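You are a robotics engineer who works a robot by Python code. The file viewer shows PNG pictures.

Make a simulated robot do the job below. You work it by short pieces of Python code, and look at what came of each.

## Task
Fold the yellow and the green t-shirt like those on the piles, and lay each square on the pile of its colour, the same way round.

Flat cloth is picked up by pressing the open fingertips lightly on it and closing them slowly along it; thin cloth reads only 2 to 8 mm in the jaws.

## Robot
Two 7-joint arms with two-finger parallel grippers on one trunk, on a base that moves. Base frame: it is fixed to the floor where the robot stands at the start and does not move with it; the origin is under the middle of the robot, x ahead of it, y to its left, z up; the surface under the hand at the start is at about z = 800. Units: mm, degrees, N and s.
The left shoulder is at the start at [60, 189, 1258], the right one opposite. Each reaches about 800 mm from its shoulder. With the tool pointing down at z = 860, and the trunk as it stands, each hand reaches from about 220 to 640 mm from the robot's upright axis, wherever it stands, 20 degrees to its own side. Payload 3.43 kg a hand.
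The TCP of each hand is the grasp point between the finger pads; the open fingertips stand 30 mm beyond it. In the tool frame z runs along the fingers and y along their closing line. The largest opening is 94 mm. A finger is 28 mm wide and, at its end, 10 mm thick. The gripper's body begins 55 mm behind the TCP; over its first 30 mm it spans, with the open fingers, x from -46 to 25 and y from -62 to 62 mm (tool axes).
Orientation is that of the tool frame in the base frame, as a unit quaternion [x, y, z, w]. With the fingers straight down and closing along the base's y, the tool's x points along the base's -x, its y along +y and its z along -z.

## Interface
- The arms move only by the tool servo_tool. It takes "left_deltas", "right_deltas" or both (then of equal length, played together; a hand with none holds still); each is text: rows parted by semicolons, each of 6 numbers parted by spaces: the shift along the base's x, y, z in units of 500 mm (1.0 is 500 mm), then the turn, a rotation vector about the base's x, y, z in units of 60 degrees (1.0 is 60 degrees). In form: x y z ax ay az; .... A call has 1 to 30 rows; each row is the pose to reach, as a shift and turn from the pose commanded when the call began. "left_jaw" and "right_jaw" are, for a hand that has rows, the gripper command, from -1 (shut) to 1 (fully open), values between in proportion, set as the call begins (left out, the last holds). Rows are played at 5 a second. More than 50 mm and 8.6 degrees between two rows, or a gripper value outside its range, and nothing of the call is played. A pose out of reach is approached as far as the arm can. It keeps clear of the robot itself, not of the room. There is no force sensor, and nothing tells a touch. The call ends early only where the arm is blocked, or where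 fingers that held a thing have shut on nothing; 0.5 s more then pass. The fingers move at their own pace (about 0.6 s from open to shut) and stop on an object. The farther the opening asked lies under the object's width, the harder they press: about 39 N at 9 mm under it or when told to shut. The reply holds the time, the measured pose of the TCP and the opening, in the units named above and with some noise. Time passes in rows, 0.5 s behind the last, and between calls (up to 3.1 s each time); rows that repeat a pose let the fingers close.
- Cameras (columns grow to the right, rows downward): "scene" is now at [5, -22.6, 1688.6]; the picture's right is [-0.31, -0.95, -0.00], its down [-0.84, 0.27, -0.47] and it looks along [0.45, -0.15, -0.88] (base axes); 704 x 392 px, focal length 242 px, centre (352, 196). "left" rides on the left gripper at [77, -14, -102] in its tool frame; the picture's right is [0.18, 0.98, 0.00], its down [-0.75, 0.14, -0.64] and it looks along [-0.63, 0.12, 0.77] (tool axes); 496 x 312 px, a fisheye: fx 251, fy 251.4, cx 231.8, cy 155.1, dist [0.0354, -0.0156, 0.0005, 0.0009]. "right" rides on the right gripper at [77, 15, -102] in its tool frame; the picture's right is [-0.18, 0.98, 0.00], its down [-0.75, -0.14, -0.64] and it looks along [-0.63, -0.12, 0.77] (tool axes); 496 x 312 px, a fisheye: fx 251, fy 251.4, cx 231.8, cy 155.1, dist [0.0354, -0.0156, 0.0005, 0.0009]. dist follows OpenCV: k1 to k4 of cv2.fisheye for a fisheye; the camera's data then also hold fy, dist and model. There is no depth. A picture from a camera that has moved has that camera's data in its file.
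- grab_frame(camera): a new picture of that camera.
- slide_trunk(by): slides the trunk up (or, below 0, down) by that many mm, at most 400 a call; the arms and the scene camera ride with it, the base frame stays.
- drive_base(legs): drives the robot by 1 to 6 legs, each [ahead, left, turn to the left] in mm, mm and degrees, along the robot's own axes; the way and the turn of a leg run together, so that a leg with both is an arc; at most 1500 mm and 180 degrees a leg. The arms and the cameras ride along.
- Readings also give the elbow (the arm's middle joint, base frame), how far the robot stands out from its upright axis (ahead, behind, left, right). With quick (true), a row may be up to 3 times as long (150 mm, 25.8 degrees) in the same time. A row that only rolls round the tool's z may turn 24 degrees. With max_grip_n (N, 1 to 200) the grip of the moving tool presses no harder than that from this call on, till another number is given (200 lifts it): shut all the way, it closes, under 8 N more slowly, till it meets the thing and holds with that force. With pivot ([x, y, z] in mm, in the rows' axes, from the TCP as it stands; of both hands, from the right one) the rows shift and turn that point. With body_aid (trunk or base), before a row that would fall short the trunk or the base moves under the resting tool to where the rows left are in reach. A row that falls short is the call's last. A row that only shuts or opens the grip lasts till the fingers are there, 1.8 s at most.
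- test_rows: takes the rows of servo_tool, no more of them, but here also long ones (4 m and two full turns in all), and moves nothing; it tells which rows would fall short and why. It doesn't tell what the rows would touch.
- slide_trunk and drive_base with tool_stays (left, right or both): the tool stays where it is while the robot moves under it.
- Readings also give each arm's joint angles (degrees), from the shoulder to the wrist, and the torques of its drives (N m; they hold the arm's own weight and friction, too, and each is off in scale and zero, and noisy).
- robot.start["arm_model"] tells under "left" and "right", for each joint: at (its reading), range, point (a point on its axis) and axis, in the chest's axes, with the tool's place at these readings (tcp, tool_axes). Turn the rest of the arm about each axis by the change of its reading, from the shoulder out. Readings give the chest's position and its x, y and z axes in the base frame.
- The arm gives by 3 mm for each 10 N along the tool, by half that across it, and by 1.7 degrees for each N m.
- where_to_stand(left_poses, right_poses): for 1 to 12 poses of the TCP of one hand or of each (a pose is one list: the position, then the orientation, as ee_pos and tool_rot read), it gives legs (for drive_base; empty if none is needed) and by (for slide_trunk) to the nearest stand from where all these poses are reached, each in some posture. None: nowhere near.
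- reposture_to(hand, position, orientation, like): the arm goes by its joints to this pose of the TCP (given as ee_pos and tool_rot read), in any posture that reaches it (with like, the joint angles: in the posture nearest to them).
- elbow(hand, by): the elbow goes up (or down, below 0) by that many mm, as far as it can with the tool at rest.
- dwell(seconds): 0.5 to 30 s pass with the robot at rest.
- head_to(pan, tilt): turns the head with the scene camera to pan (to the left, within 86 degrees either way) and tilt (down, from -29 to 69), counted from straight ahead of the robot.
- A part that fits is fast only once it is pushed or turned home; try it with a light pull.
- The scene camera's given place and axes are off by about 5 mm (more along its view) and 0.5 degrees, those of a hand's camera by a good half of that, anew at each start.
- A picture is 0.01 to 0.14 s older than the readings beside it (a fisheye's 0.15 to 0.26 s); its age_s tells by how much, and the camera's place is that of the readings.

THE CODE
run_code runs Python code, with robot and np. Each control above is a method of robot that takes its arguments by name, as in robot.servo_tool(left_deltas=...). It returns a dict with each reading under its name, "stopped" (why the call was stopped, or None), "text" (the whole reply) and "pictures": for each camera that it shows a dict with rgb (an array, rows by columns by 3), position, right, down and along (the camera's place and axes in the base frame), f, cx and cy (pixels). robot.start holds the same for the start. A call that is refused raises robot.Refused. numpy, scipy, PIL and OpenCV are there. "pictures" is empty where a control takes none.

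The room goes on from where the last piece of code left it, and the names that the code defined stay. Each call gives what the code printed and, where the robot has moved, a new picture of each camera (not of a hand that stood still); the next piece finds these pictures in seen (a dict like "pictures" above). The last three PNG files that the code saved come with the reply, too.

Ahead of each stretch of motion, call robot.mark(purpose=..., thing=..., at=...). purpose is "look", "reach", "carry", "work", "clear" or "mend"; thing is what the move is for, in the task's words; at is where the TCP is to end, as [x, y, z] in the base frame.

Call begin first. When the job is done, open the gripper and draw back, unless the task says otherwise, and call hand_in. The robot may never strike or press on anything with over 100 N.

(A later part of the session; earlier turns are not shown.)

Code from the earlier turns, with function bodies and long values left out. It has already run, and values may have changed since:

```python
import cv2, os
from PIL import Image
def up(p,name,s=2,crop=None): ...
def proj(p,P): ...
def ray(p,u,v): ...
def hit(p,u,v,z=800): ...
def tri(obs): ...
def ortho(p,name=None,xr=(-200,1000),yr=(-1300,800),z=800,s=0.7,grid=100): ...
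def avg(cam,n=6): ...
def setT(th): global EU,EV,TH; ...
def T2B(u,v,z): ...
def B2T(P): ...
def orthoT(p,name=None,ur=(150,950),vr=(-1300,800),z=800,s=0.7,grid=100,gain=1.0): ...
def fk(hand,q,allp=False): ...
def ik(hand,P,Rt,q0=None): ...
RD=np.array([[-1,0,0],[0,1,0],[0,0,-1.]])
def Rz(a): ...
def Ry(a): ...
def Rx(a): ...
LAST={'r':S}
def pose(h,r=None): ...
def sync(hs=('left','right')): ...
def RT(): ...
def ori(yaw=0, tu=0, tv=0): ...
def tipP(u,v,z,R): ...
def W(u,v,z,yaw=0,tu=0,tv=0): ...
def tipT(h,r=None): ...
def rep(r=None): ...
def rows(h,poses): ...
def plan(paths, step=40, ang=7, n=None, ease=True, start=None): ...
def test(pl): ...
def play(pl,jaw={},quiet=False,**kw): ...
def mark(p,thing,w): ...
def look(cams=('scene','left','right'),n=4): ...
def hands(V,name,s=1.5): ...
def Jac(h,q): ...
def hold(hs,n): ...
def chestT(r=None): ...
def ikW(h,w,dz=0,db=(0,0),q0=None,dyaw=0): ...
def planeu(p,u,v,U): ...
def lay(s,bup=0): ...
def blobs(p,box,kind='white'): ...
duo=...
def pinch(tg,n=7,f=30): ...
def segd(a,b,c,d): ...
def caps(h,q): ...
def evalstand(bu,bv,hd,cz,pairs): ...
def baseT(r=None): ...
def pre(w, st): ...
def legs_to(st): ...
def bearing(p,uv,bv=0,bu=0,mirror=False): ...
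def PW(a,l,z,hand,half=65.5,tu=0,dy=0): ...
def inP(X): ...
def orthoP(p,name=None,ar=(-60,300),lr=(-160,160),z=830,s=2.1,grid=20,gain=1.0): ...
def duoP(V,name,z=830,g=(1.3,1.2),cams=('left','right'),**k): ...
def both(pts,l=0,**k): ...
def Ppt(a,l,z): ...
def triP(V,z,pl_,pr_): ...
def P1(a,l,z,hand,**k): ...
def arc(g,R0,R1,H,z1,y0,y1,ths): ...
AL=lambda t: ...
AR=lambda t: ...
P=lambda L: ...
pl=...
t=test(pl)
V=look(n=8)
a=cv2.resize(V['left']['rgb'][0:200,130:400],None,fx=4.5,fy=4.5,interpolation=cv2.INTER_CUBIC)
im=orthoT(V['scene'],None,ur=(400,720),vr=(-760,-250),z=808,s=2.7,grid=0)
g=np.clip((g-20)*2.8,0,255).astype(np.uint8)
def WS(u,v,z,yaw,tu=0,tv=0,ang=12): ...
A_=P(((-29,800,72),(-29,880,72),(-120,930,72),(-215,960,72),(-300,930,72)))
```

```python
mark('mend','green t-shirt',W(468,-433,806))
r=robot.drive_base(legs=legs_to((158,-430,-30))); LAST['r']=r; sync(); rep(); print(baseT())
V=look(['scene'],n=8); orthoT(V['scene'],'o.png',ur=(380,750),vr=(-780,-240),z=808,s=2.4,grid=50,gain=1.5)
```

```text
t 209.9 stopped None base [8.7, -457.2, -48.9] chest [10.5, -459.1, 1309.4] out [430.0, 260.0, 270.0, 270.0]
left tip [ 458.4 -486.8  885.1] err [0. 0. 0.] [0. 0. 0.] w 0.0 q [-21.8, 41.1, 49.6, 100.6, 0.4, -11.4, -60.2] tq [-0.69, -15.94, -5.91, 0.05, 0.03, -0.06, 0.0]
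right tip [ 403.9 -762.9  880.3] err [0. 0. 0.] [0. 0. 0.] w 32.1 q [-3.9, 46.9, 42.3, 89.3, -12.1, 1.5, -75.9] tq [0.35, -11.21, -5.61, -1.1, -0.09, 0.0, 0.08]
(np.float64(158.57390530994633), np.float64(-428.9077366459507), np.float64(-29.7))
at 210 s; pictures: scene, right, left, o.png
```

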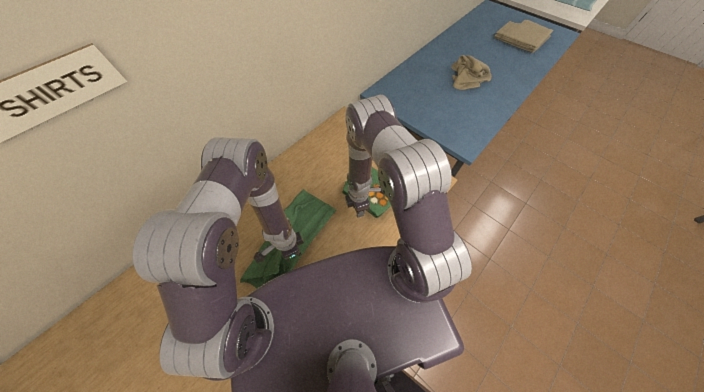

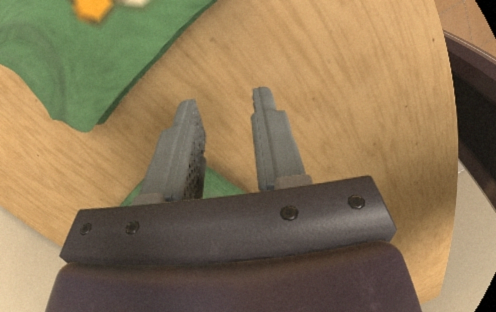

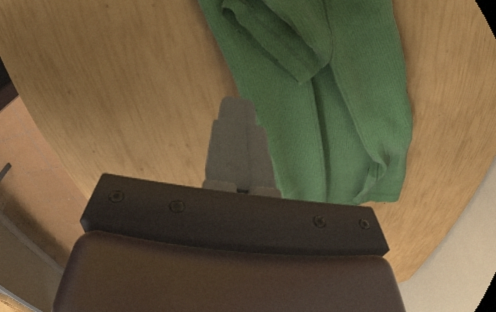

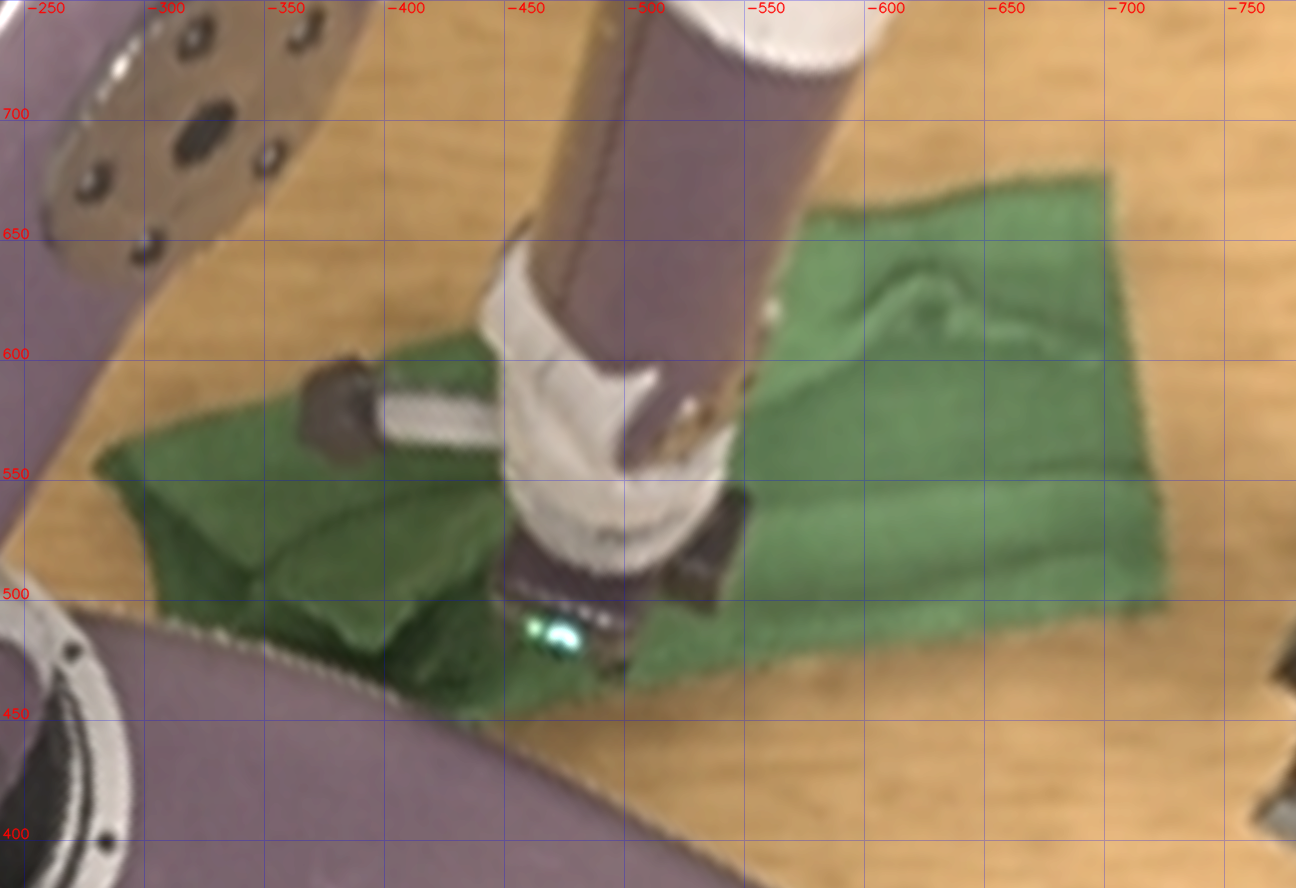

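```python
sync()
pl=plan({'left':[WS(520,-430,890,-145,-10),WS(562,-398,872,-168,-20)],'right':[WS(435,-600,888,25,2),WS(462,-436,872,0,5)]},step=36)
t=test(pl)
if 'every row' in t['text']:
    r=play(pl,jaw={'left':66,'right':0})
    V=look(); hands(V,'h.png'); duo(V,'d.png',(520,-400),(520,-400),z=812,half=150,gl=1.7,gr=1.4)
```

```text
11 rows: every row is in reach
t 212.7 stopped None base [8.6, -457.2, -48.9] chest [11.9, -456.7, 1309.2] out [460.0, 260.0, 360.0, 280.0]
left tip [ 561.9 -395.8  871.6] err [-0.   2.2 -0.4] [-0.1  0.1 -0.1] w 66.2 q [15.4, 79.9, -12.1, 113.5, -151.8, -18.7, 9.9] tq [-0.13, -20.58, -7.15, -0.82, -0.15, -0.57, -0.03]
right tip [ 461.2 -435.   872.1] err [-0.9  0.8  0.1] [ 0.4 -0.2  0.2] w 0.0 q [-59.1, 77.1, -9.8, 108.7, 48.2, -1.8, -31.1] tq [0.79, -13.06, -6.07, -1.48, -0.09, 0.08, 0.06]
at 213 s; pictures: scene, right, left, h.png, d.png
```

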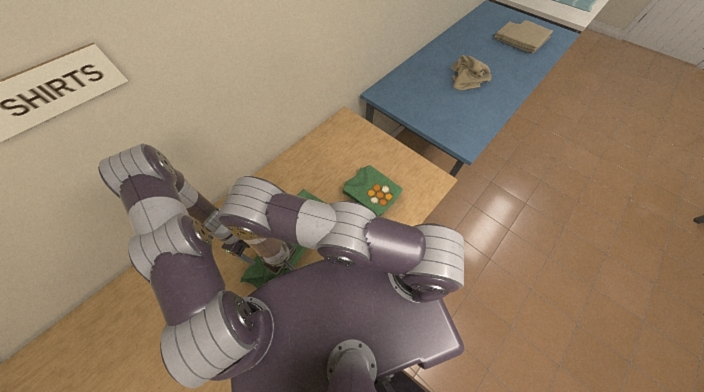

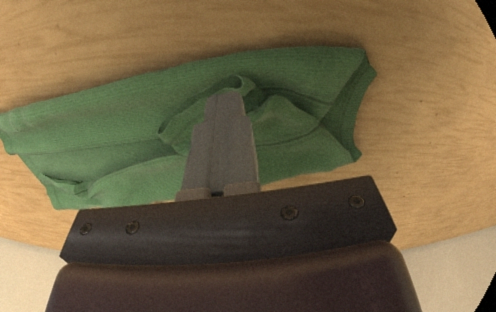

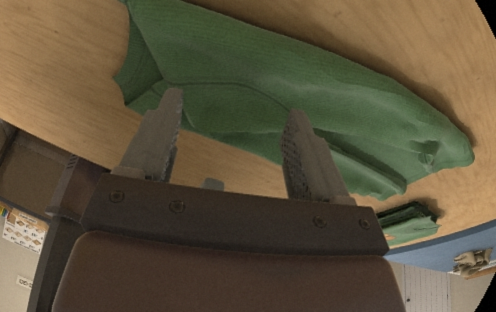

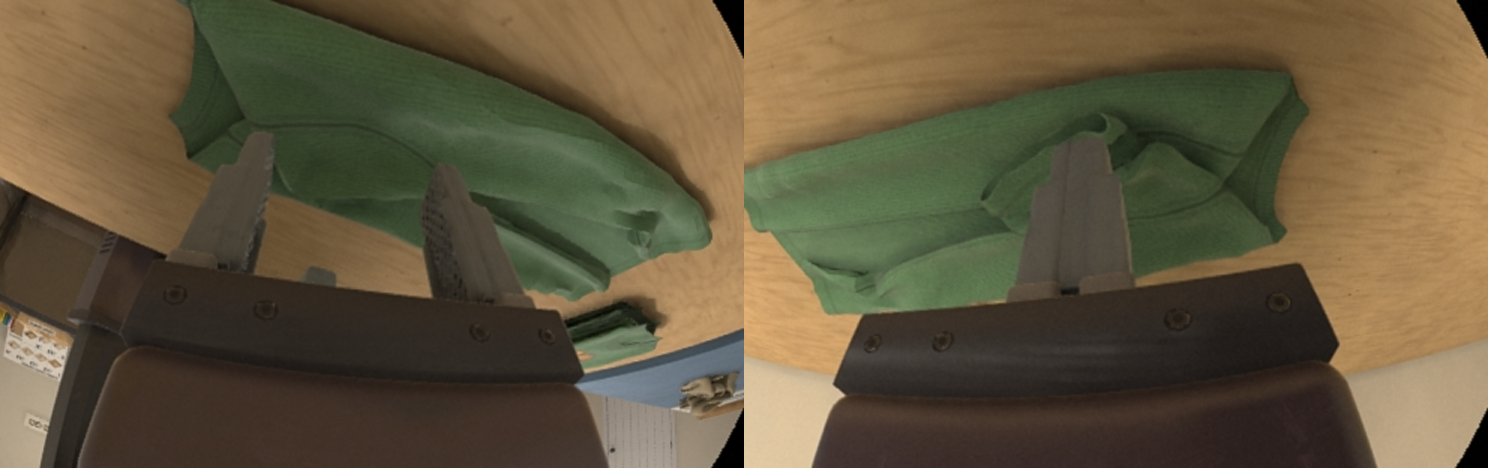

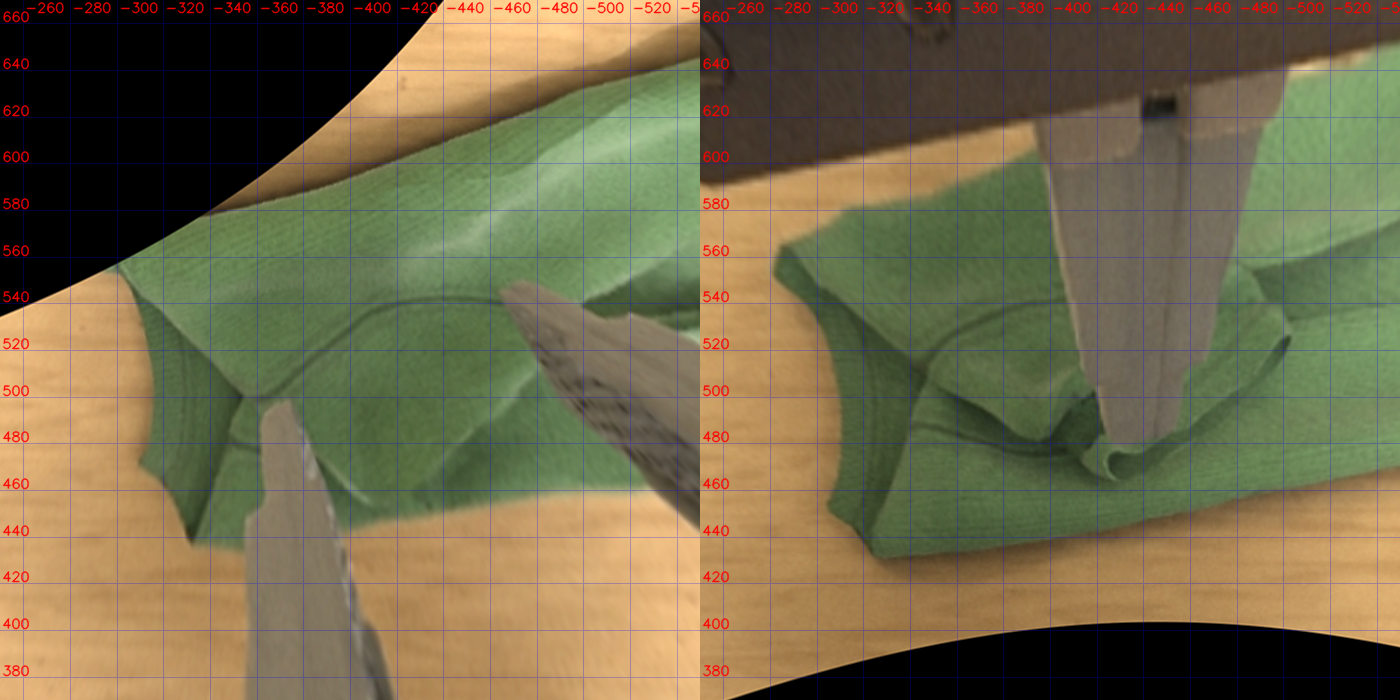

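```python
pl=plan({'left':[WS(555,-408,840,-168,-20),WS(553,-410,808,-168,-20)],'right':[WS(470,-438,838,0,5),WS(474,-439,804,0,5)]},step=18)
t=test(pl)
if 'every row' in t['text']:
    r=play(pl)
    V=look(['left','right']); hands(V,'h.png'); duo(V,'d.png',(520,-400),(520,-400),z=810,half=150,gl=1.7,gr=1.4)
```

```text
6 rows: every row is in reach
t 214.4 stopped None base [8.6, -457.2, -48.9] chest [10.8, -456.4, 1309.4] out [460.0, 260.0, 340.0, 280.0]
left tip [ 552.9 -408.2  809.6] err [-0.1  1.9  1.6] [-0.2 -0.   0. ] w 65.9 q [13.1, 90.1, -10.2, 103.5, -145.4, -17.1, 5.8] tq [-0.42, -16.6, -5.8, -0.61, -0.2, -0.41, -0.05]
right tip [ 472.4 -438.4  806.3] err [-1.9  0.2  2.2] [ 0.7 -0.6  0.2] w 0.0 q [-57.6, 85.5, -2.8, 92.8, 38.7, -1.6, -23.0] tq [0.88, -11.21, -5.35, -1.56, 0.07, -0.14, 0.02]
at 214 s; pictures: scene, right, left, h.png, d.png
```

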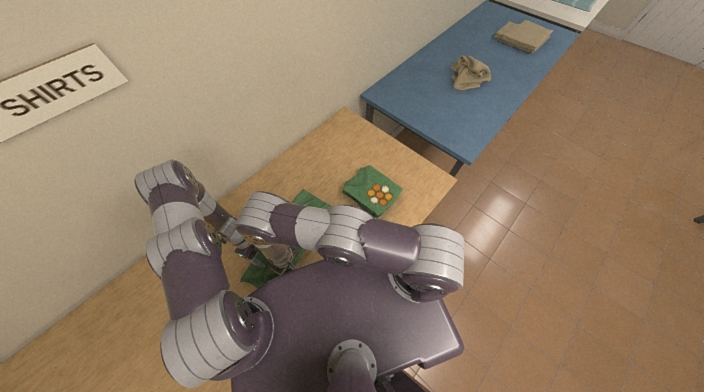

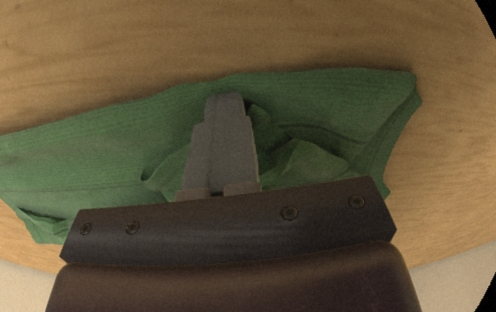

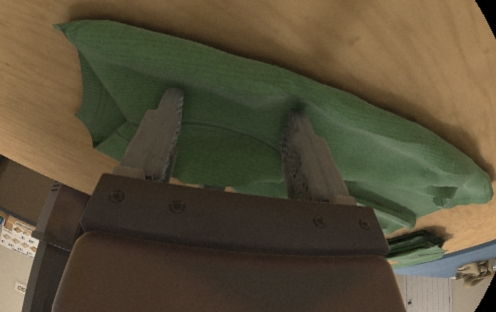

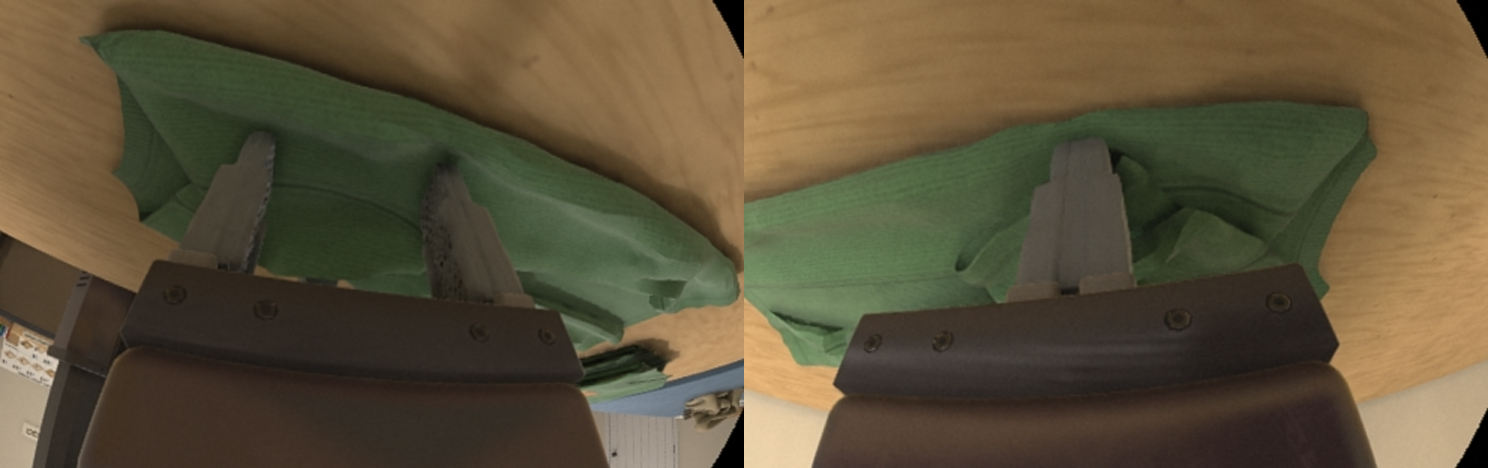

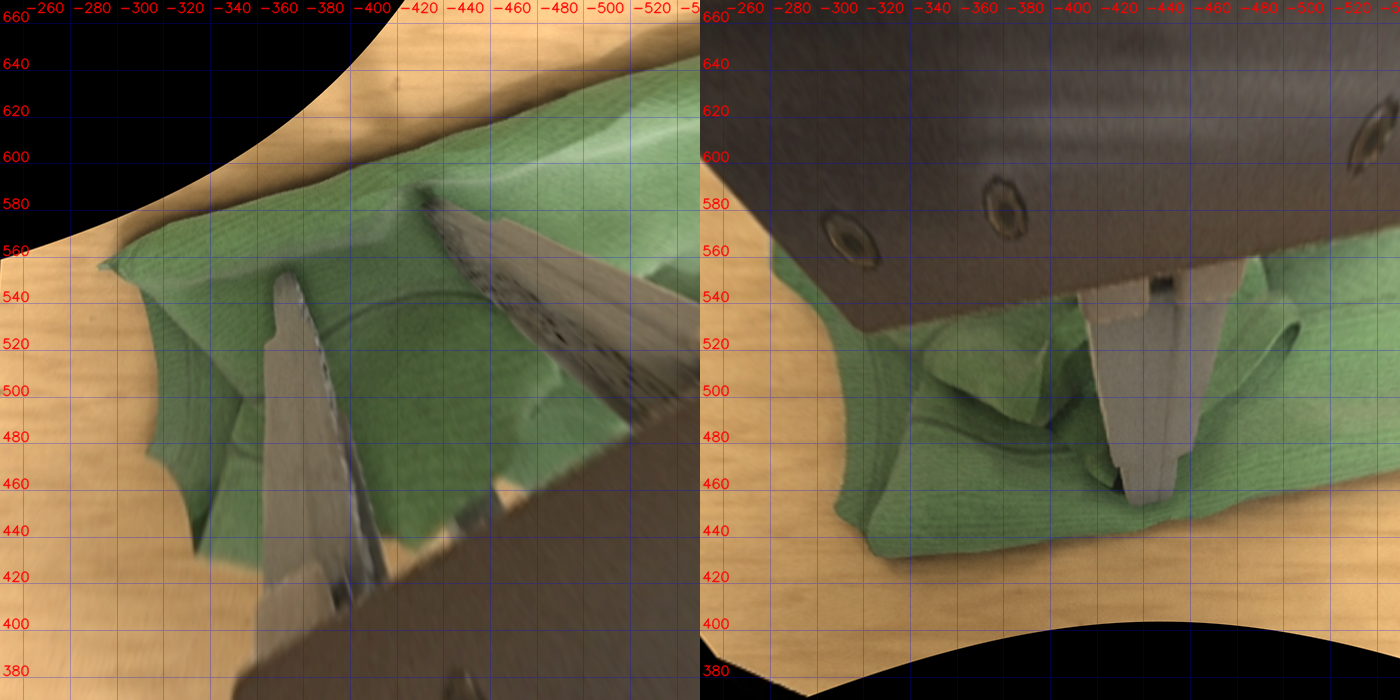

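```python
d=np.array([np.cos(np.radians(14)),np.sin(np.radians(14))]); p=np.array([553,-410])+52*d
pl=plan({'left':[WS(p[0],p[1],807,-168,-20)]},step=9)
t=test(pl)
if 'every row' in t['text']:
    r=play(pl)
    V=look(); hands(V,'h.png'); duo(V,'d.png',(550,-400),(520,-400),z=808,half=150,gl=1.7,gr=1.4)
```

```text
8 rows: every row is in reach
t 216.4 stopped None base [8.7, -457.2, -48.9] chest [11.2, -456.6, 1309.1] out [490.0, 260.0, 380.0, 280.0]
left tip [ 602.5 -395.8  807.2] err [-0.8  1.7  0.1] [-0.2  0.3 -0.1] w 65.9 q [17.1, 93.1, -12.9, 93.4, -160.6, -26.1, 17.6] tq [0.23, -21.51, -8.93, -2.28, -0.04, 0.55, 0.06]
right tip [ 474.  -438.2  806.6] err [-0.3  0.4  2.5] [ 0.7 -0.7  0.2] w 0.0 q [-57.6, 85.8, -3.5, 93.1, 39.1, -1.6, -23.5] tq [0.34, -10.34, -4.49, -1.06, 0.01, 0.08, 0.04]
at 217 s; pictures: scene, left, h.png, d.png
```

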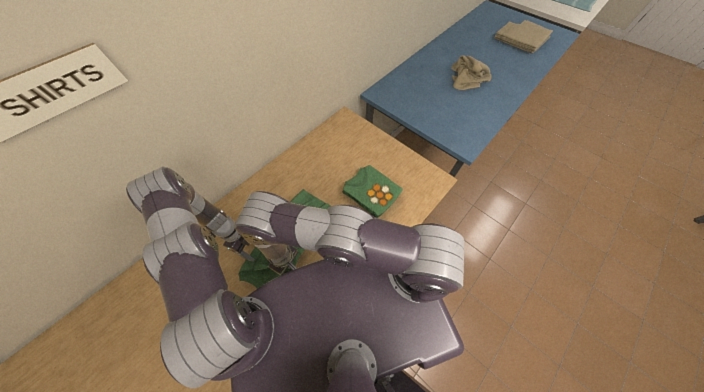

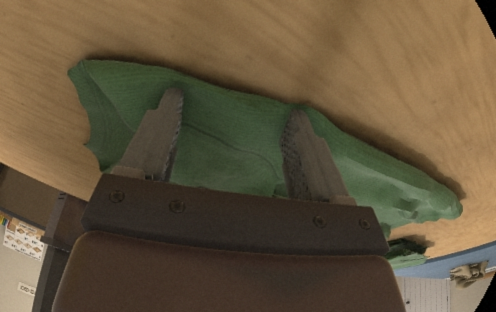

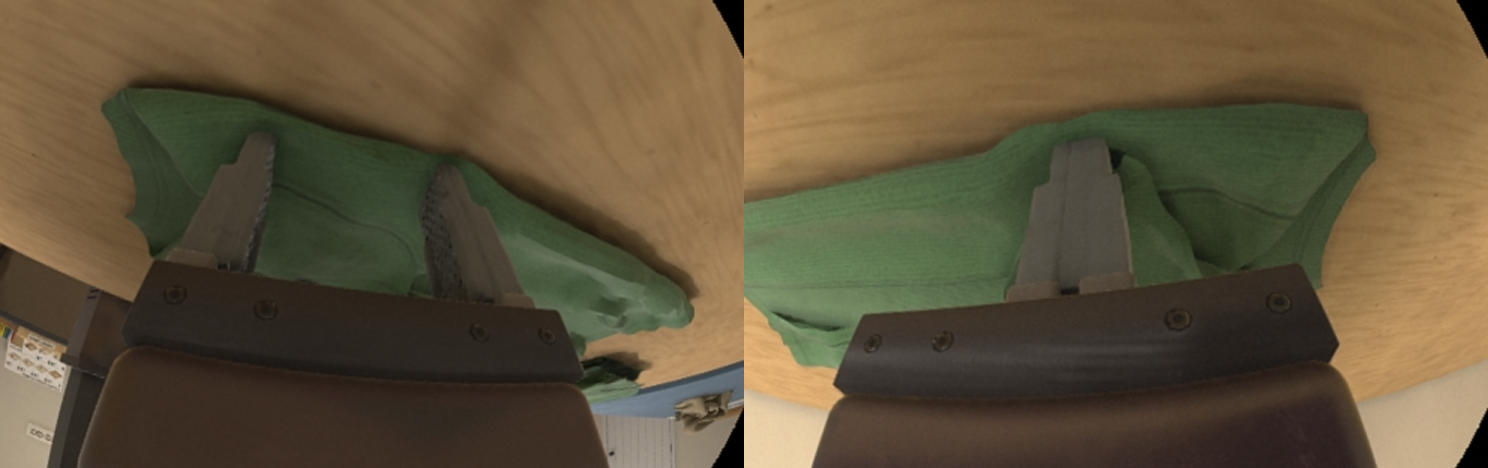

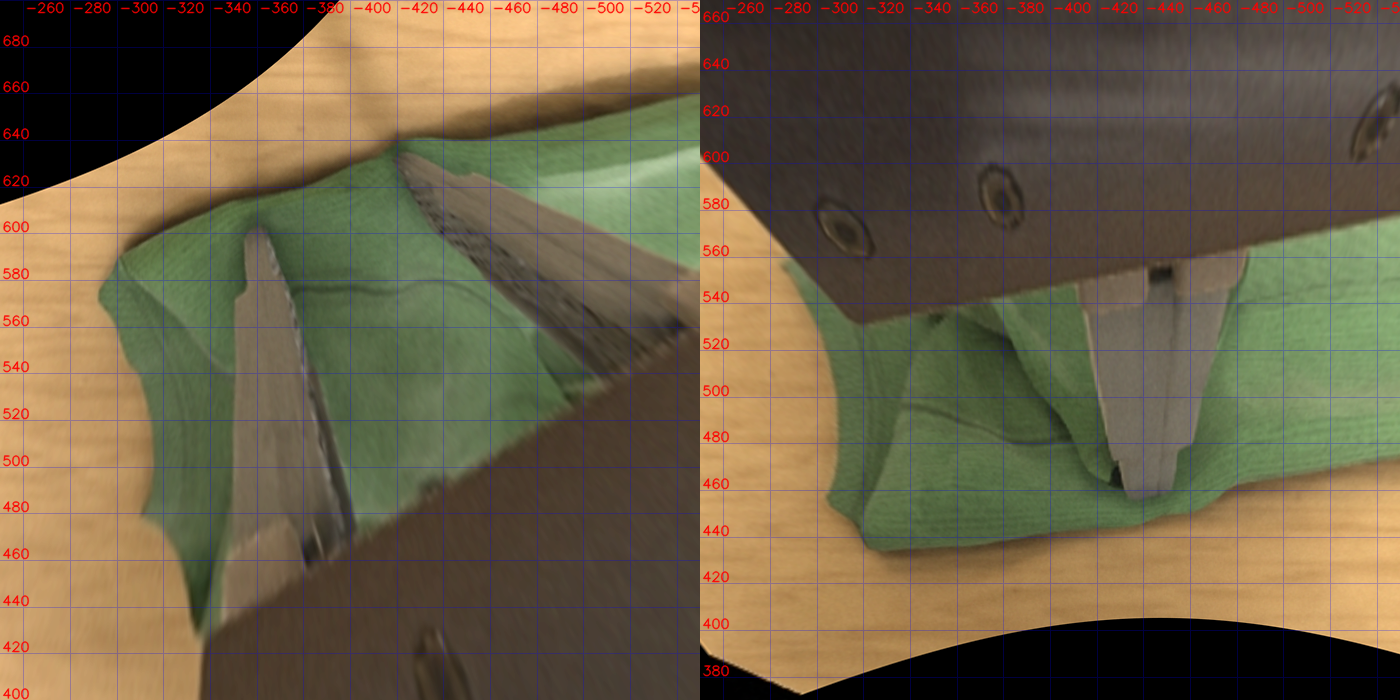

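```python
PILE={'o':np.array([590.5,-715.5]),'ang':-82.}
mark('reach','green t-shirt',PW(-29,0,801,'right',half=73))
pl=plan({'left':[WS(p[0]+2,p[1],845,-168,-18),PW(-200,0,885,'left',half=73,dy=6),PW(-29,0,848,'left',half=73)],
         'right':[WS(473,-440,845,0,5),PW(-200,0,885,'right',half=78),PW(-29,0,848,'right',half=73)]},step=30)
t=test(pl)
if 'every row' in t['text']:
    r=play({h:pl[h][:3] for h in pl},quiet=True)
    r=play({h:pl[h][3:] for h in pl},jaw={'left':44,'right':44})
    V=look(); hands(V,'h.png'); duoP(V,'d.png',z=805,ar=(-140,60),lr=(-120,120),s=2.9,g=(1.5,1.3)); orthoT(V['scene'],'o.png',ur=(380,750),vr=(-780,-240),z=808,s=2.4,grid=50,gain=1.5)
```

```text
13 rows: left hand would fall short: row 6, 7, 8, 9, 10, 11, 12, 13 (row 6: joint 5 at its end (1 is at the shoulder); short by 31.0 mm and 5.0 degrees; the last pose is in reach with the trunk moved by -200.0 mm; with body_aid the robot looks for a place from which the rows are in reach)
right hand would fall short: row 5, 6, 7, 8, 9, 10, 11, 12, 13 (row 5: joint 5 at its end (1 is at the shoulder); short by 28.0 mm and 2.0 degrees; another posture of the arm reaches the last pose; with body_aid the robot looks for a place from which the rows are in reach)
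at 217 s; pictures: scene
```

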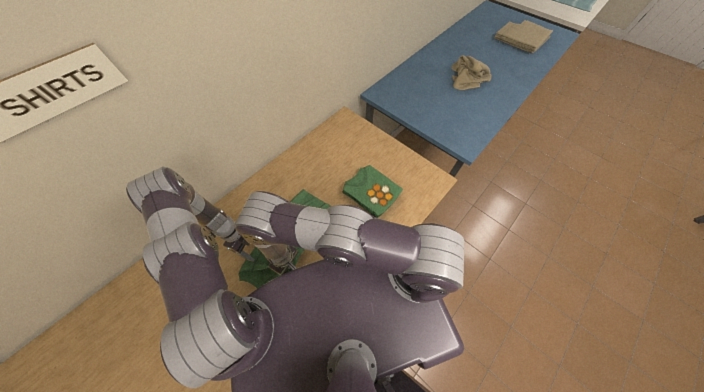

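```python
def tt(pl):
    r=robot.test_rows(**{h+'_deltas':rows(h,pl[h][:30]) for h in pl}); return r['text']
print('RIGHT')
for tu in (-5,-10):
  for tv in (-10,0,10):
    pl=plan({'right':[WS(473,-442,850,0,tu,tv),WS(490,-560,885,-2,tu,tv),PW(-29,0,848,'right',half=73)]},step=30)
    print(tu,tv,len(pl['right']),tt(pl)[:150])
print('LEFT')
for tu in (-10,5,15):
  for tv in (-20,-10,0,10,20):
    pl=plan({'left':[WS(p[0]+2,p[1],850,-168,-15,tv*0.3),WS(625,-470,885,-172,tu,tv),WS(645,-590,885,-178,tu*.6,tv*.6),PW(-29,0,848,'left',half=73)]},step=30)
    print(tu,tv,len(pl['left']),tt(pl)[:150])
```

```text
RIGHT
-5 -10 13 right hand would fall short: row 11, 12, 13 (row 11: joint 7 at its end (1 is at the shoulder); short by 9.0 mm and 1.0 degrees; another posture of th
-5 0 12 right hand would fall short: row 1, 2, 3, 4 (row 1: the arm can't take that pose from this posture; short by 12.0 mm and 2.0 degrees; another posture 
-5 10 13 every row is in reach
-10 -10 14 right hand would fall short: row 3, 4, 5, 12, 13, 14 (row 3: joint 5 at its end (1 is at the shoulder); short by 15.0 mm and 6.0 degrees; another post
-10 0 13 every row is in reach
-10 10 13 every row is in reach
LEFT
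-10 -20 14 left hand would fall short: row 10, 11, 12, 13, 14 (row 10: the arm would meet the other arm; short by 9.0 mm and 1.0 degrees; the last pose is in rea
-10 -10 14 left hand would fall short: row 10, 11, 12, 13, 14 (row 10: the arm would meet the other arm; short by 25.0 mm and 2.0 degrees; the last pose is in re
-10 0 13 left hand would fall short: row 6, 7, 8, 9, 10, 11, 12, 13 (row 6: the arm would meet the other arm; short by 6.0 mm and 0.0 degrees; the last pose is
-10 10 13 left hand would fall short: row 2, 3, 4, 5, 6, 7, 8, 9, 10, 11, 12, 13 (row 2: joint 5 at its end (1 is at the shoulder); short by 9.0 mm and 1.0 degr
-10 20 13 left hand would fall short: row 2, 3, 4, 5, 6, 7, 8, 9, 10, 11, 12, 13 (row 2: joint 5 at its end (1 is at the shoulder); short by 23.0 mm and 4.0 deg
5 -20 15 left hand would fall short: row 11, 12, 13, 14, 15 (row 11: the arm would meet the other arm; short by 18.0 mm and 2.0 degrees; the last pose is in re
5 -10 14 left hand would fall short: row 9, 10, 11, 12, 13, 14 (row 9: the arm would meet the other arm; short by 29.0 mm and 2.0 degrees; the last pose is in 
5 0 14 left hand would fall short: row 5, 7, 10, 11, 12, 13, 14 (row 5: the arm would meet the other arm; short by 12.0 mm and 2.0 degrees; the last pose is 
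5 10 14 left hand would fall short: row 2, 3, 4, 5, 6, 7, 8, 9, 10, 11, 12, 13, 14 (row 2: joint 5 at its end (1 is at the shoulder); short by 6.0 mm and 1.0 
5 20 14 left hand would fall short: row 2, 3, 4, 5, 6, 7, 8, 9, 10, 11, 12, 13, 14 (row 2: joint 5 at its end (1 is at the shoulder); short by 23.0 mm and 4.0
15 -20 16 left hand would fall short: row 12, 13, 14, 15, 16 (row 12: the arm would meet the other arm; short by 3.0 mm and 0.0 degrees; the last pose is in rea
15 -10 15 left hand would fall short: row 11, 12, 13, 14, 15 (row 11: the arm would meet the other arm; short by 30.0 mm and 2.0 degrees; the last pose is in re
15 0 15 left hand would fall short: row 9, 11, 12, 13, 14, 15 (row 9: the arm would meet the other arm; short by 15.0 mm and 1.0 degrees; the last pose is in 
15 10 15 left hand would fall short: row 2, 3, 4, 5, 6, 7, 8, 9, 10, 11, 12, 13, 14, 15 (row 2: joint 5 at its end (1 is at the shoulder); short by 7.0 mm and 
15 20 15 left hand would fall short: row 2, 3, 4, 5, 6, 7, 8, 9, 10, 11, 12, 13, 14, 15 (row 2: joint 5 at its end (1 is at the shoulder); short by 23.0 mm and
at 217 s; pictures: scene
```

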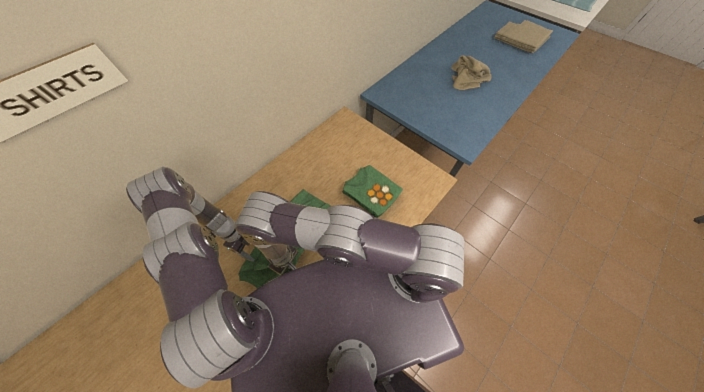

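```python
good=[]
for rt in ((-5,10),(-10,0),(-8,6)):
  for tu in (-10,0,10):
    for tv in (-20,-10):
      pl=plan({'left':[WS(p[0]+2,p[1],850,-168,-18,tv*0.3),WS(630,-530,885,-174,tu,tv),PW(-29,0,850,'left',half=73)],
             'right':[WS(473,-442,850,0,rt[0]*.8,rt[1]*.8),WS(480,-565,885,-2,*rt),PW(-29,0,850,'right',half=73)]},step=30)
      s=tt(pl); print(rt,tu,tv,len(pl['left']),s[:170].replace('\n',' | '))
      if 'every row' in s: good.append((rt,tu,tv,pl))
```

```text
(-5, 10) -10 -20 14 left hand would fall short: row 12, 13, 14 (row 12: joint 5 at its end (1 is at the shoulder); short by 13.0 mm and 2.0 degrees; the last pose is in reach with the trunk 
(-5, 10) -10 -10 14 left hand would fall short: row 11, 12, 13, 14 (row 11: joint 5 at its end (1 is at the shoulder); short by 7.0 mm and 1.0 degrees; the last pose is in reach with the tru
(-5, 10) 0 -20 14 left hand would fall short: row 12, 13, 14 (row 12: joint 5 at its end (1 is at the shoulder); short by 21.0 mm and 3.0 degrees; the last pose is in reach with the trunk 
(-5, 10) 0 -10 14 left hand would fall short: row 11, 12, 13, 14 (row 11: joint 5 at its end (1 is at the shoulder); short by 24.0 mm and 2.0 degrees; the last pose is in reach with the tr
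(-5, 10) 10 -20 14 left hand would fall short: row 11, 12, 13, 14 (row 11: joint 5 at its end (1 is at the shoulder); short by 4.0 mm and 1.0 degrees; the last pose is in reach with the tru
(-5, 10) 10 -10 14 every row is in reach
(-10, 0) -10 -20 14 left hand would fall short: row 12, 13, 14 (row 12: joint 5 at its end (1 is at the shoulder); short by 13.0 mm and 2.0 degrees; the last pose is in reach with the trunk 
(-10, 0) -10 -10 14 left hand would fall short: row 11, 12, 13, 14 (row 11: joint 5 at its end (1 is at the shoulder); short by 6.0 mm and 1.0 degrees; the last pose is in reach with the tru
(-10, 0) 0 -20 14 left hand would fall short: row 12, 13, 14 (row 12: joint 5 at its end (1 is at the shoulder); short by 20.0 mm and 3.0 degrees; the last pose is in reach with the trunk 
(-10, 0) 0 -10 14 left hand would fall short: row 11, 12, 13, 14 (row 11: joint 5 at its end (1 is at the shoulder); short by 23.0 mm and 2.0 degrees; the last pose is in reach with the tr
(-10, 0) 10 -20 14 left hand would fall short: row 11, 12, 13, 14 (row 11: the arm can't take that pose from this posture; short by 24.0 mm and 4.0 degrees; the last pose is in reach with t
(-10, 0) 10 -10 14 left hand would fall short: row 10 (row 10: the arm can't take that pose from this posture; short by 16.0 mm and 2.0 degrees; the last pose is in reach with the trunk mov
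(-8, 6) -10 -20 14 left hand would fall short: row 12, 13, 14 (row 12: joint 5 at its end (1 is at the shoulder); short by 13.0 mm and 2.0 degrees; the last pose is in reach with the trunk 
(-8, 6) -10 -10 14 left hand would fall short: row 11, 12, 13, 14 (row 11: joint 5 at its end (1 is at the shoulder); short by 7.0 mm and 1.0 degrees; the last pose is in reach with the tru
(-8, 6) 0 -20 14 left hand would fall short: row 12, 13, 14 (row 12: joint 5 at its end (1 is at the shoulder); short by 21.0 mm and 3.0 degrees; the last pose is in reach with the trunk 
(-8, 6) 0 -10 14 left hand would fall short: row 11, 12, 13, 14 (row 11: joint 5 at its end (1 is at the shoulder); short by 24.0 mm and 2.0 degrees; the last pose is in reach with the tr
(-8, 6) 10 -20 14 left hand would fall short: row 11, 12, 13, 14 (row 11: joint 5 at its end (1 is at the shoulder); short by 4.0 mm and 1.0 degrees; the last pose is in reach with the tru
(-8, 6) 10 -10 14 every row is in reach
at 217 s; pictures: scene
```

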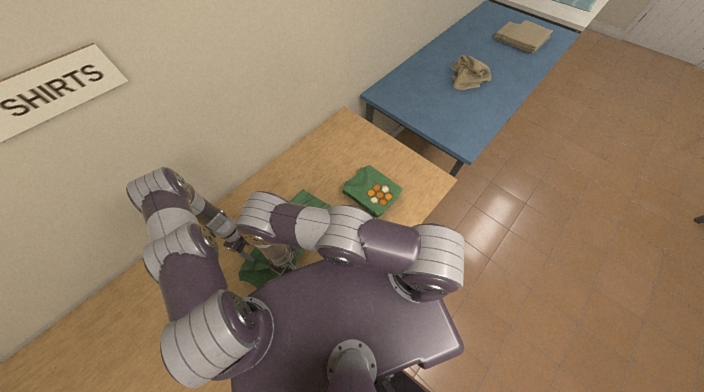

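```python
def way(rt,tu,tv): return plan({'left':[WS(p[0]+2,p[1],850,-168,-17,tv*0.4),WS(634,-530,885,-174,tu,tv),PW(-29,0,852,'left',half=73)],
             'right':[WS(473,-442,850,0,rt[0]*.8,rt[1]*.8),WS(480,-565,885,-2,*rt),PW(-29,0,852,'right',half=73)]},step=28,ang=6)
for tu in (10,13,16,20):
    for tv in (-14,-10,-6):
        pl=way((-7,8),tu,tv); print(tu,tv,len(pl['left']),tt(pl)[:130].replace('\n',' | '))
```

```text
10 -14 15 left hand would fall short: row 11, 12, 13, 14, 15 (row 11: the arm can't take that pose from this posture; short by 16.0 mm and 2
10 -10 15 every row is in reach
10 -6 15 every row is in reach
13 -14 15 every row is in reach
13 -10 15 every row is in reach
13 -6 15 every row is in reach
16 -14 15 every row is in reach
16 -10 15 every row is in reach
16 -6 15 every row is in reach
20 -14 16 left hand would fall short: row 13, 14, 15, 16 (row 13: joint 7 at its end (1 is at the shoulder); short by 27.0 mm and 5.0 degree
20 -10 16 every row is in reach
20 -6 16 every row is in reach
at 217 s; pictures: scene
```

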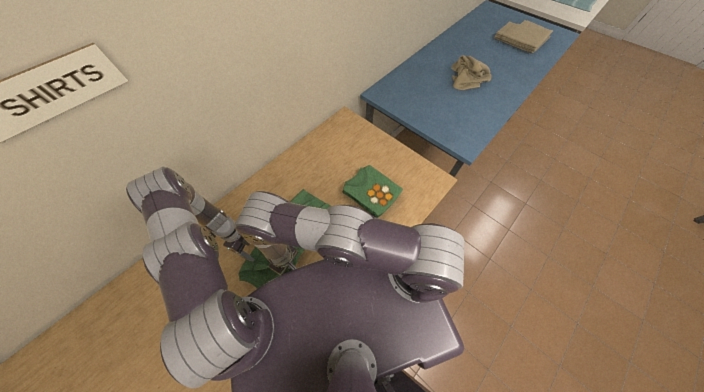

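```python
mark('reach','green t-shirt',PW(-29,0,801,'right',half=73))
pl=way((-7,8),15,-8)
r=play(pl)
V=look(); hands(V,'h.png'); duoP(V,'d.png',z=805,ar=(-140,60),lr=(-120,120),s=2.9,g=(1.5,1.3)); orthoT(V['scene'],'o.png',ur=(380,750),vr=(-780,-240),z=808,s=2.4,grid=50,gain=1.5)
```

```text
t 220.8 stopped None base [8.6, -457.2, -48.9] chest [11.4, -459.0, 1308.5] out [640.0, 260.0, 270.0, 270.0]
left tip [ 658.6 -676.5  851.6] err [-0.2  0.2 -0.4] [-0.1 -0.  -0.1] w 66.2 q [-17.5, 82.9, 21.5, 30.8, 0.1, 44.6, -124.8] tq [-0.39, -25.36, -10.79, -4.28, -0.14, -0.11, -0.02]
right tip [ 513.4 -696.7  852. ] err [-1.1 -0.2  0. ] [ 0.8 -0.5  0.5] w 0.0 q [-18.7, 79.4, -5.5, 96.1, 5.0, 9.5, -24.6] tq [0.17, -13.14, -6.66, -1.9, -0.06, 0.14, 0.07]
at 221 s; pictures: scene, right, left, h.png, d.png, o.png
```

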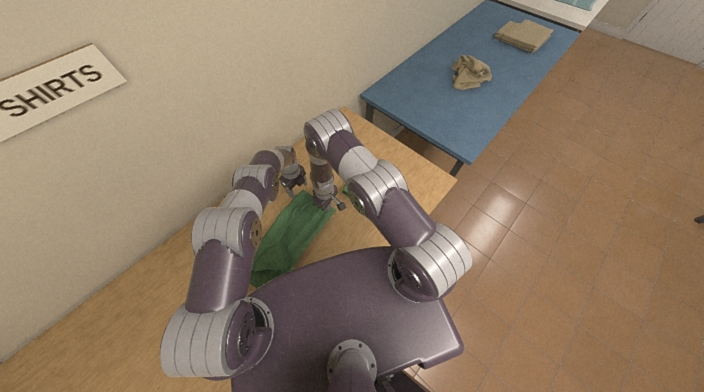

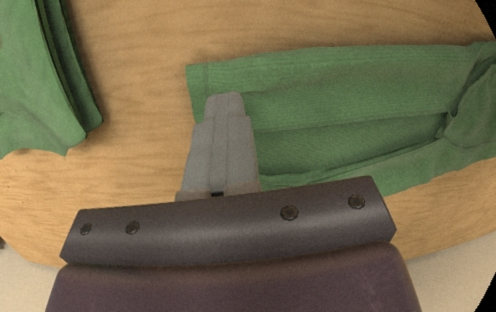

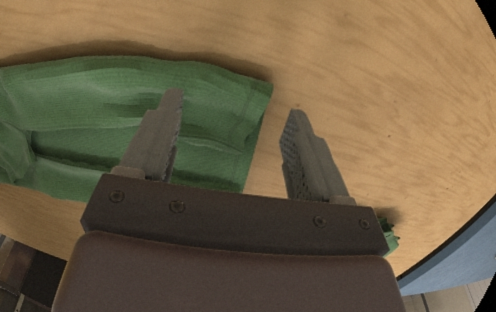

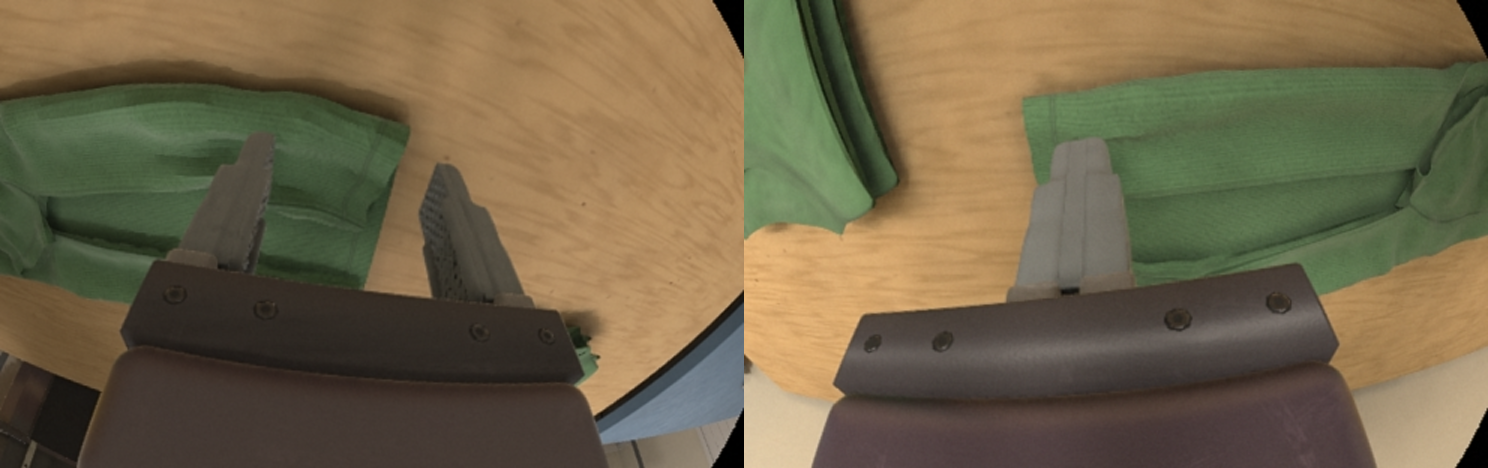

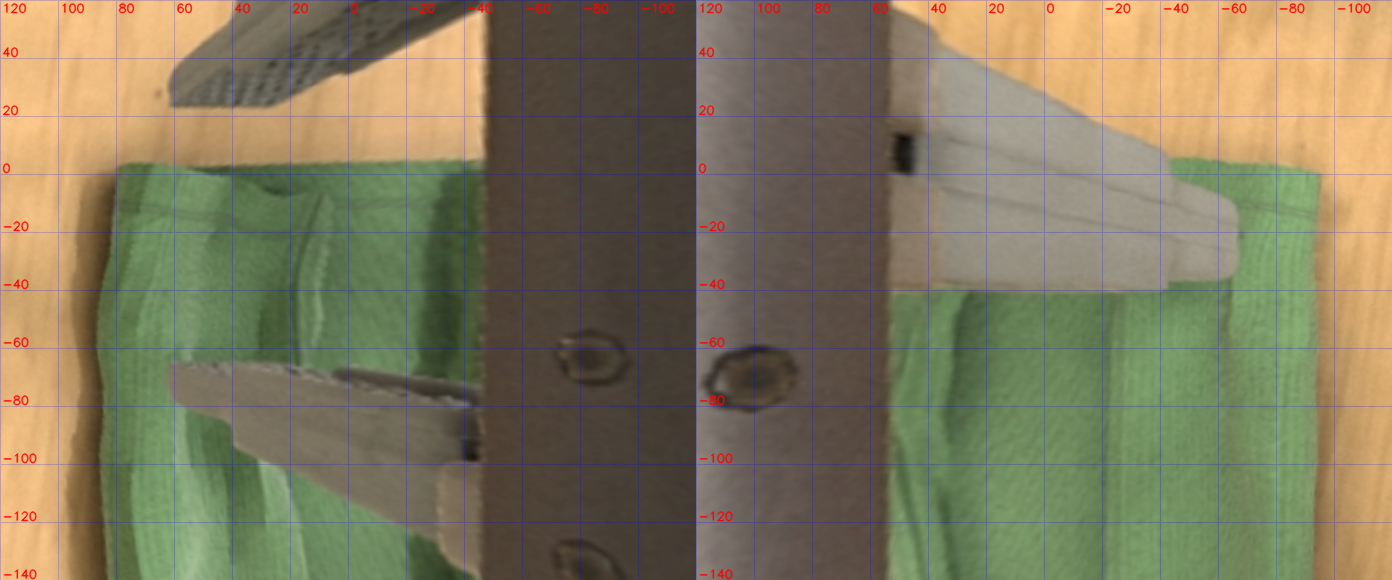

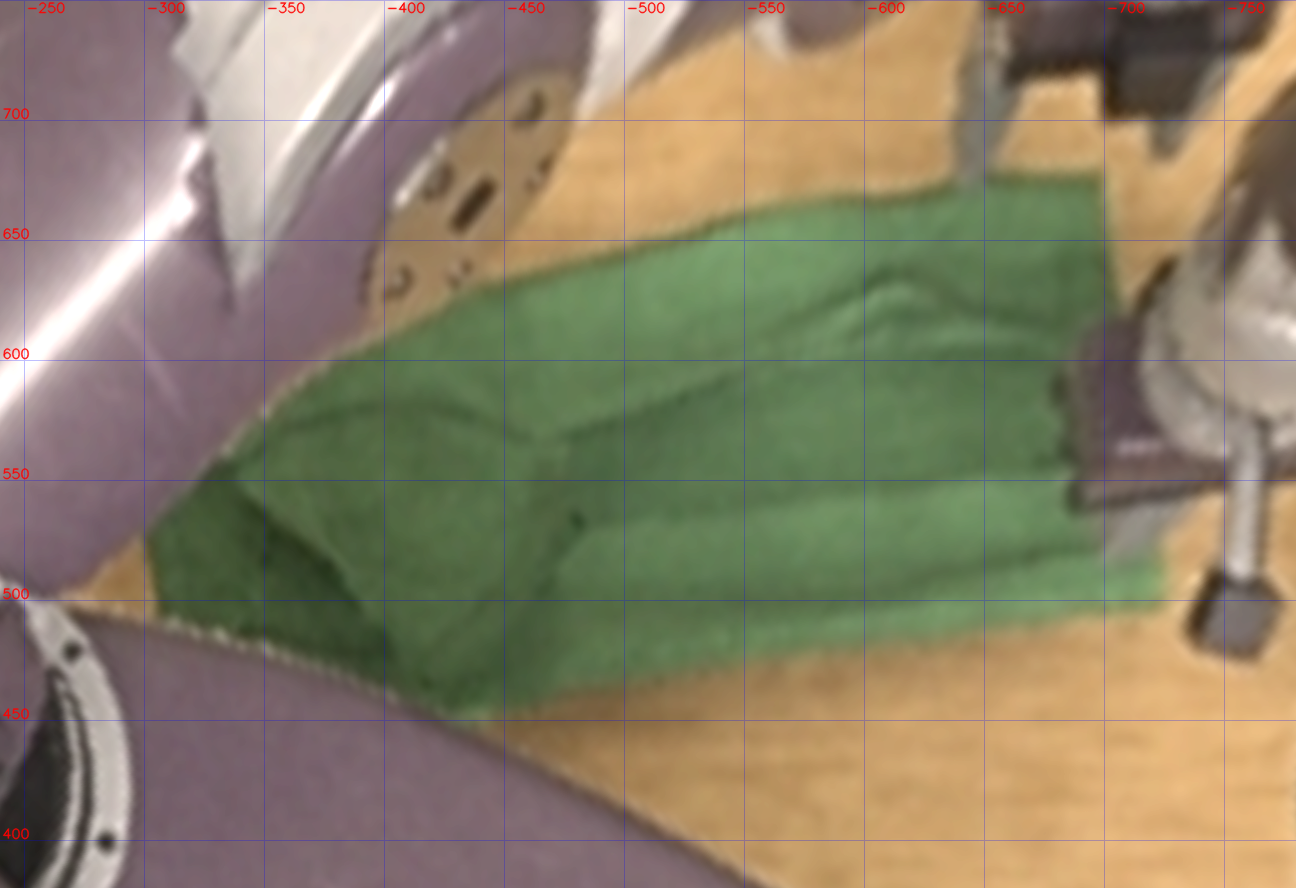

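```python
tg={'left':P1(-26,68,800,'left'),'right':P1(-26,-77,801,'right')}
pl=plan({h:[tg[h]] for h in tg},step=12)
t=test(pl)
if 'every row' in t['text']:
    r=play(pl,jaw={'left':44,'right':44})
    r=play(hold(tg,8),jaw={h:0 for h in tg},max_grip_n=30)
    V=look(); hands(V,'h.png'); duoP(V,'d.png',z=805,ar=(-200,40),lr=(-130,130),s=2.7,g=(1.5,1.3)); orthoP(V['scene'],'o.png',z=808,ar=(-480,40),lr=(-160,160),s=1.8,gain=1.5)
```

```text
6 rows: every row is in reach
t 222.3 stopped None base [8.6, -457.2, -48.9] chest [10.0, -456.8, 1307.3] out [630.0, 260.0, 270.0, 270.0]
left tip [ 654.5 -680.1  802.2] err [0.2 0.4 2.2] [-0.3 -0.2 -0.1] w 44.0 q [-18.1, 101.2, 8.6, 21.6, 0.1, 48.4, -124.3] tq [-0.84, -19.94, -8.83, -3.68, 0.22, 0.15, -0.06]
right tip [ 510.5 -700.3  805.5] err [-0.5 -0.1  4.5] [ 0.6 -0.7  0.5] w 44.3 q [-18.0, 87.1, -4.7, 88.4, 5.0, 8.7, -25.2] tq [0.83, -10.38, -4.42, -1.17, -0.07, -0.01, 0.06]
t 225.5 stopped None base [8.6, -457.2, -48.9] chest [10.4, -457.7, 1306.9] out [630.0, 260.0, 270.0, 270.0]
left tip [ 654.3 -680.1  802.1] err [0.1 0.3 2.1] [-0.2 -0.1 -0.2] w 6.2 q [-18.1, 100.7, 9.0, 21.9, 0.1, 48.2, -124.3] tq [-0.48, -21.13, -9.05, -3.66, -0.07, -0.09, 0.02]
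right tip [ 511.3 -701.2  805.3] err [ 0.1 -1.1  4.3] [ 0.6 -1.1  0.5] w 6.2 q [-17.9, 86.8, -4.5, 88.7, 5.7, 8.0, -25.9] tq [0.24, -9.49, -3.7, -0.47, 0.01, 0.21, 0.02]
at 226 s; pictures: scene, right, left, h.png, d.png, o.png
```

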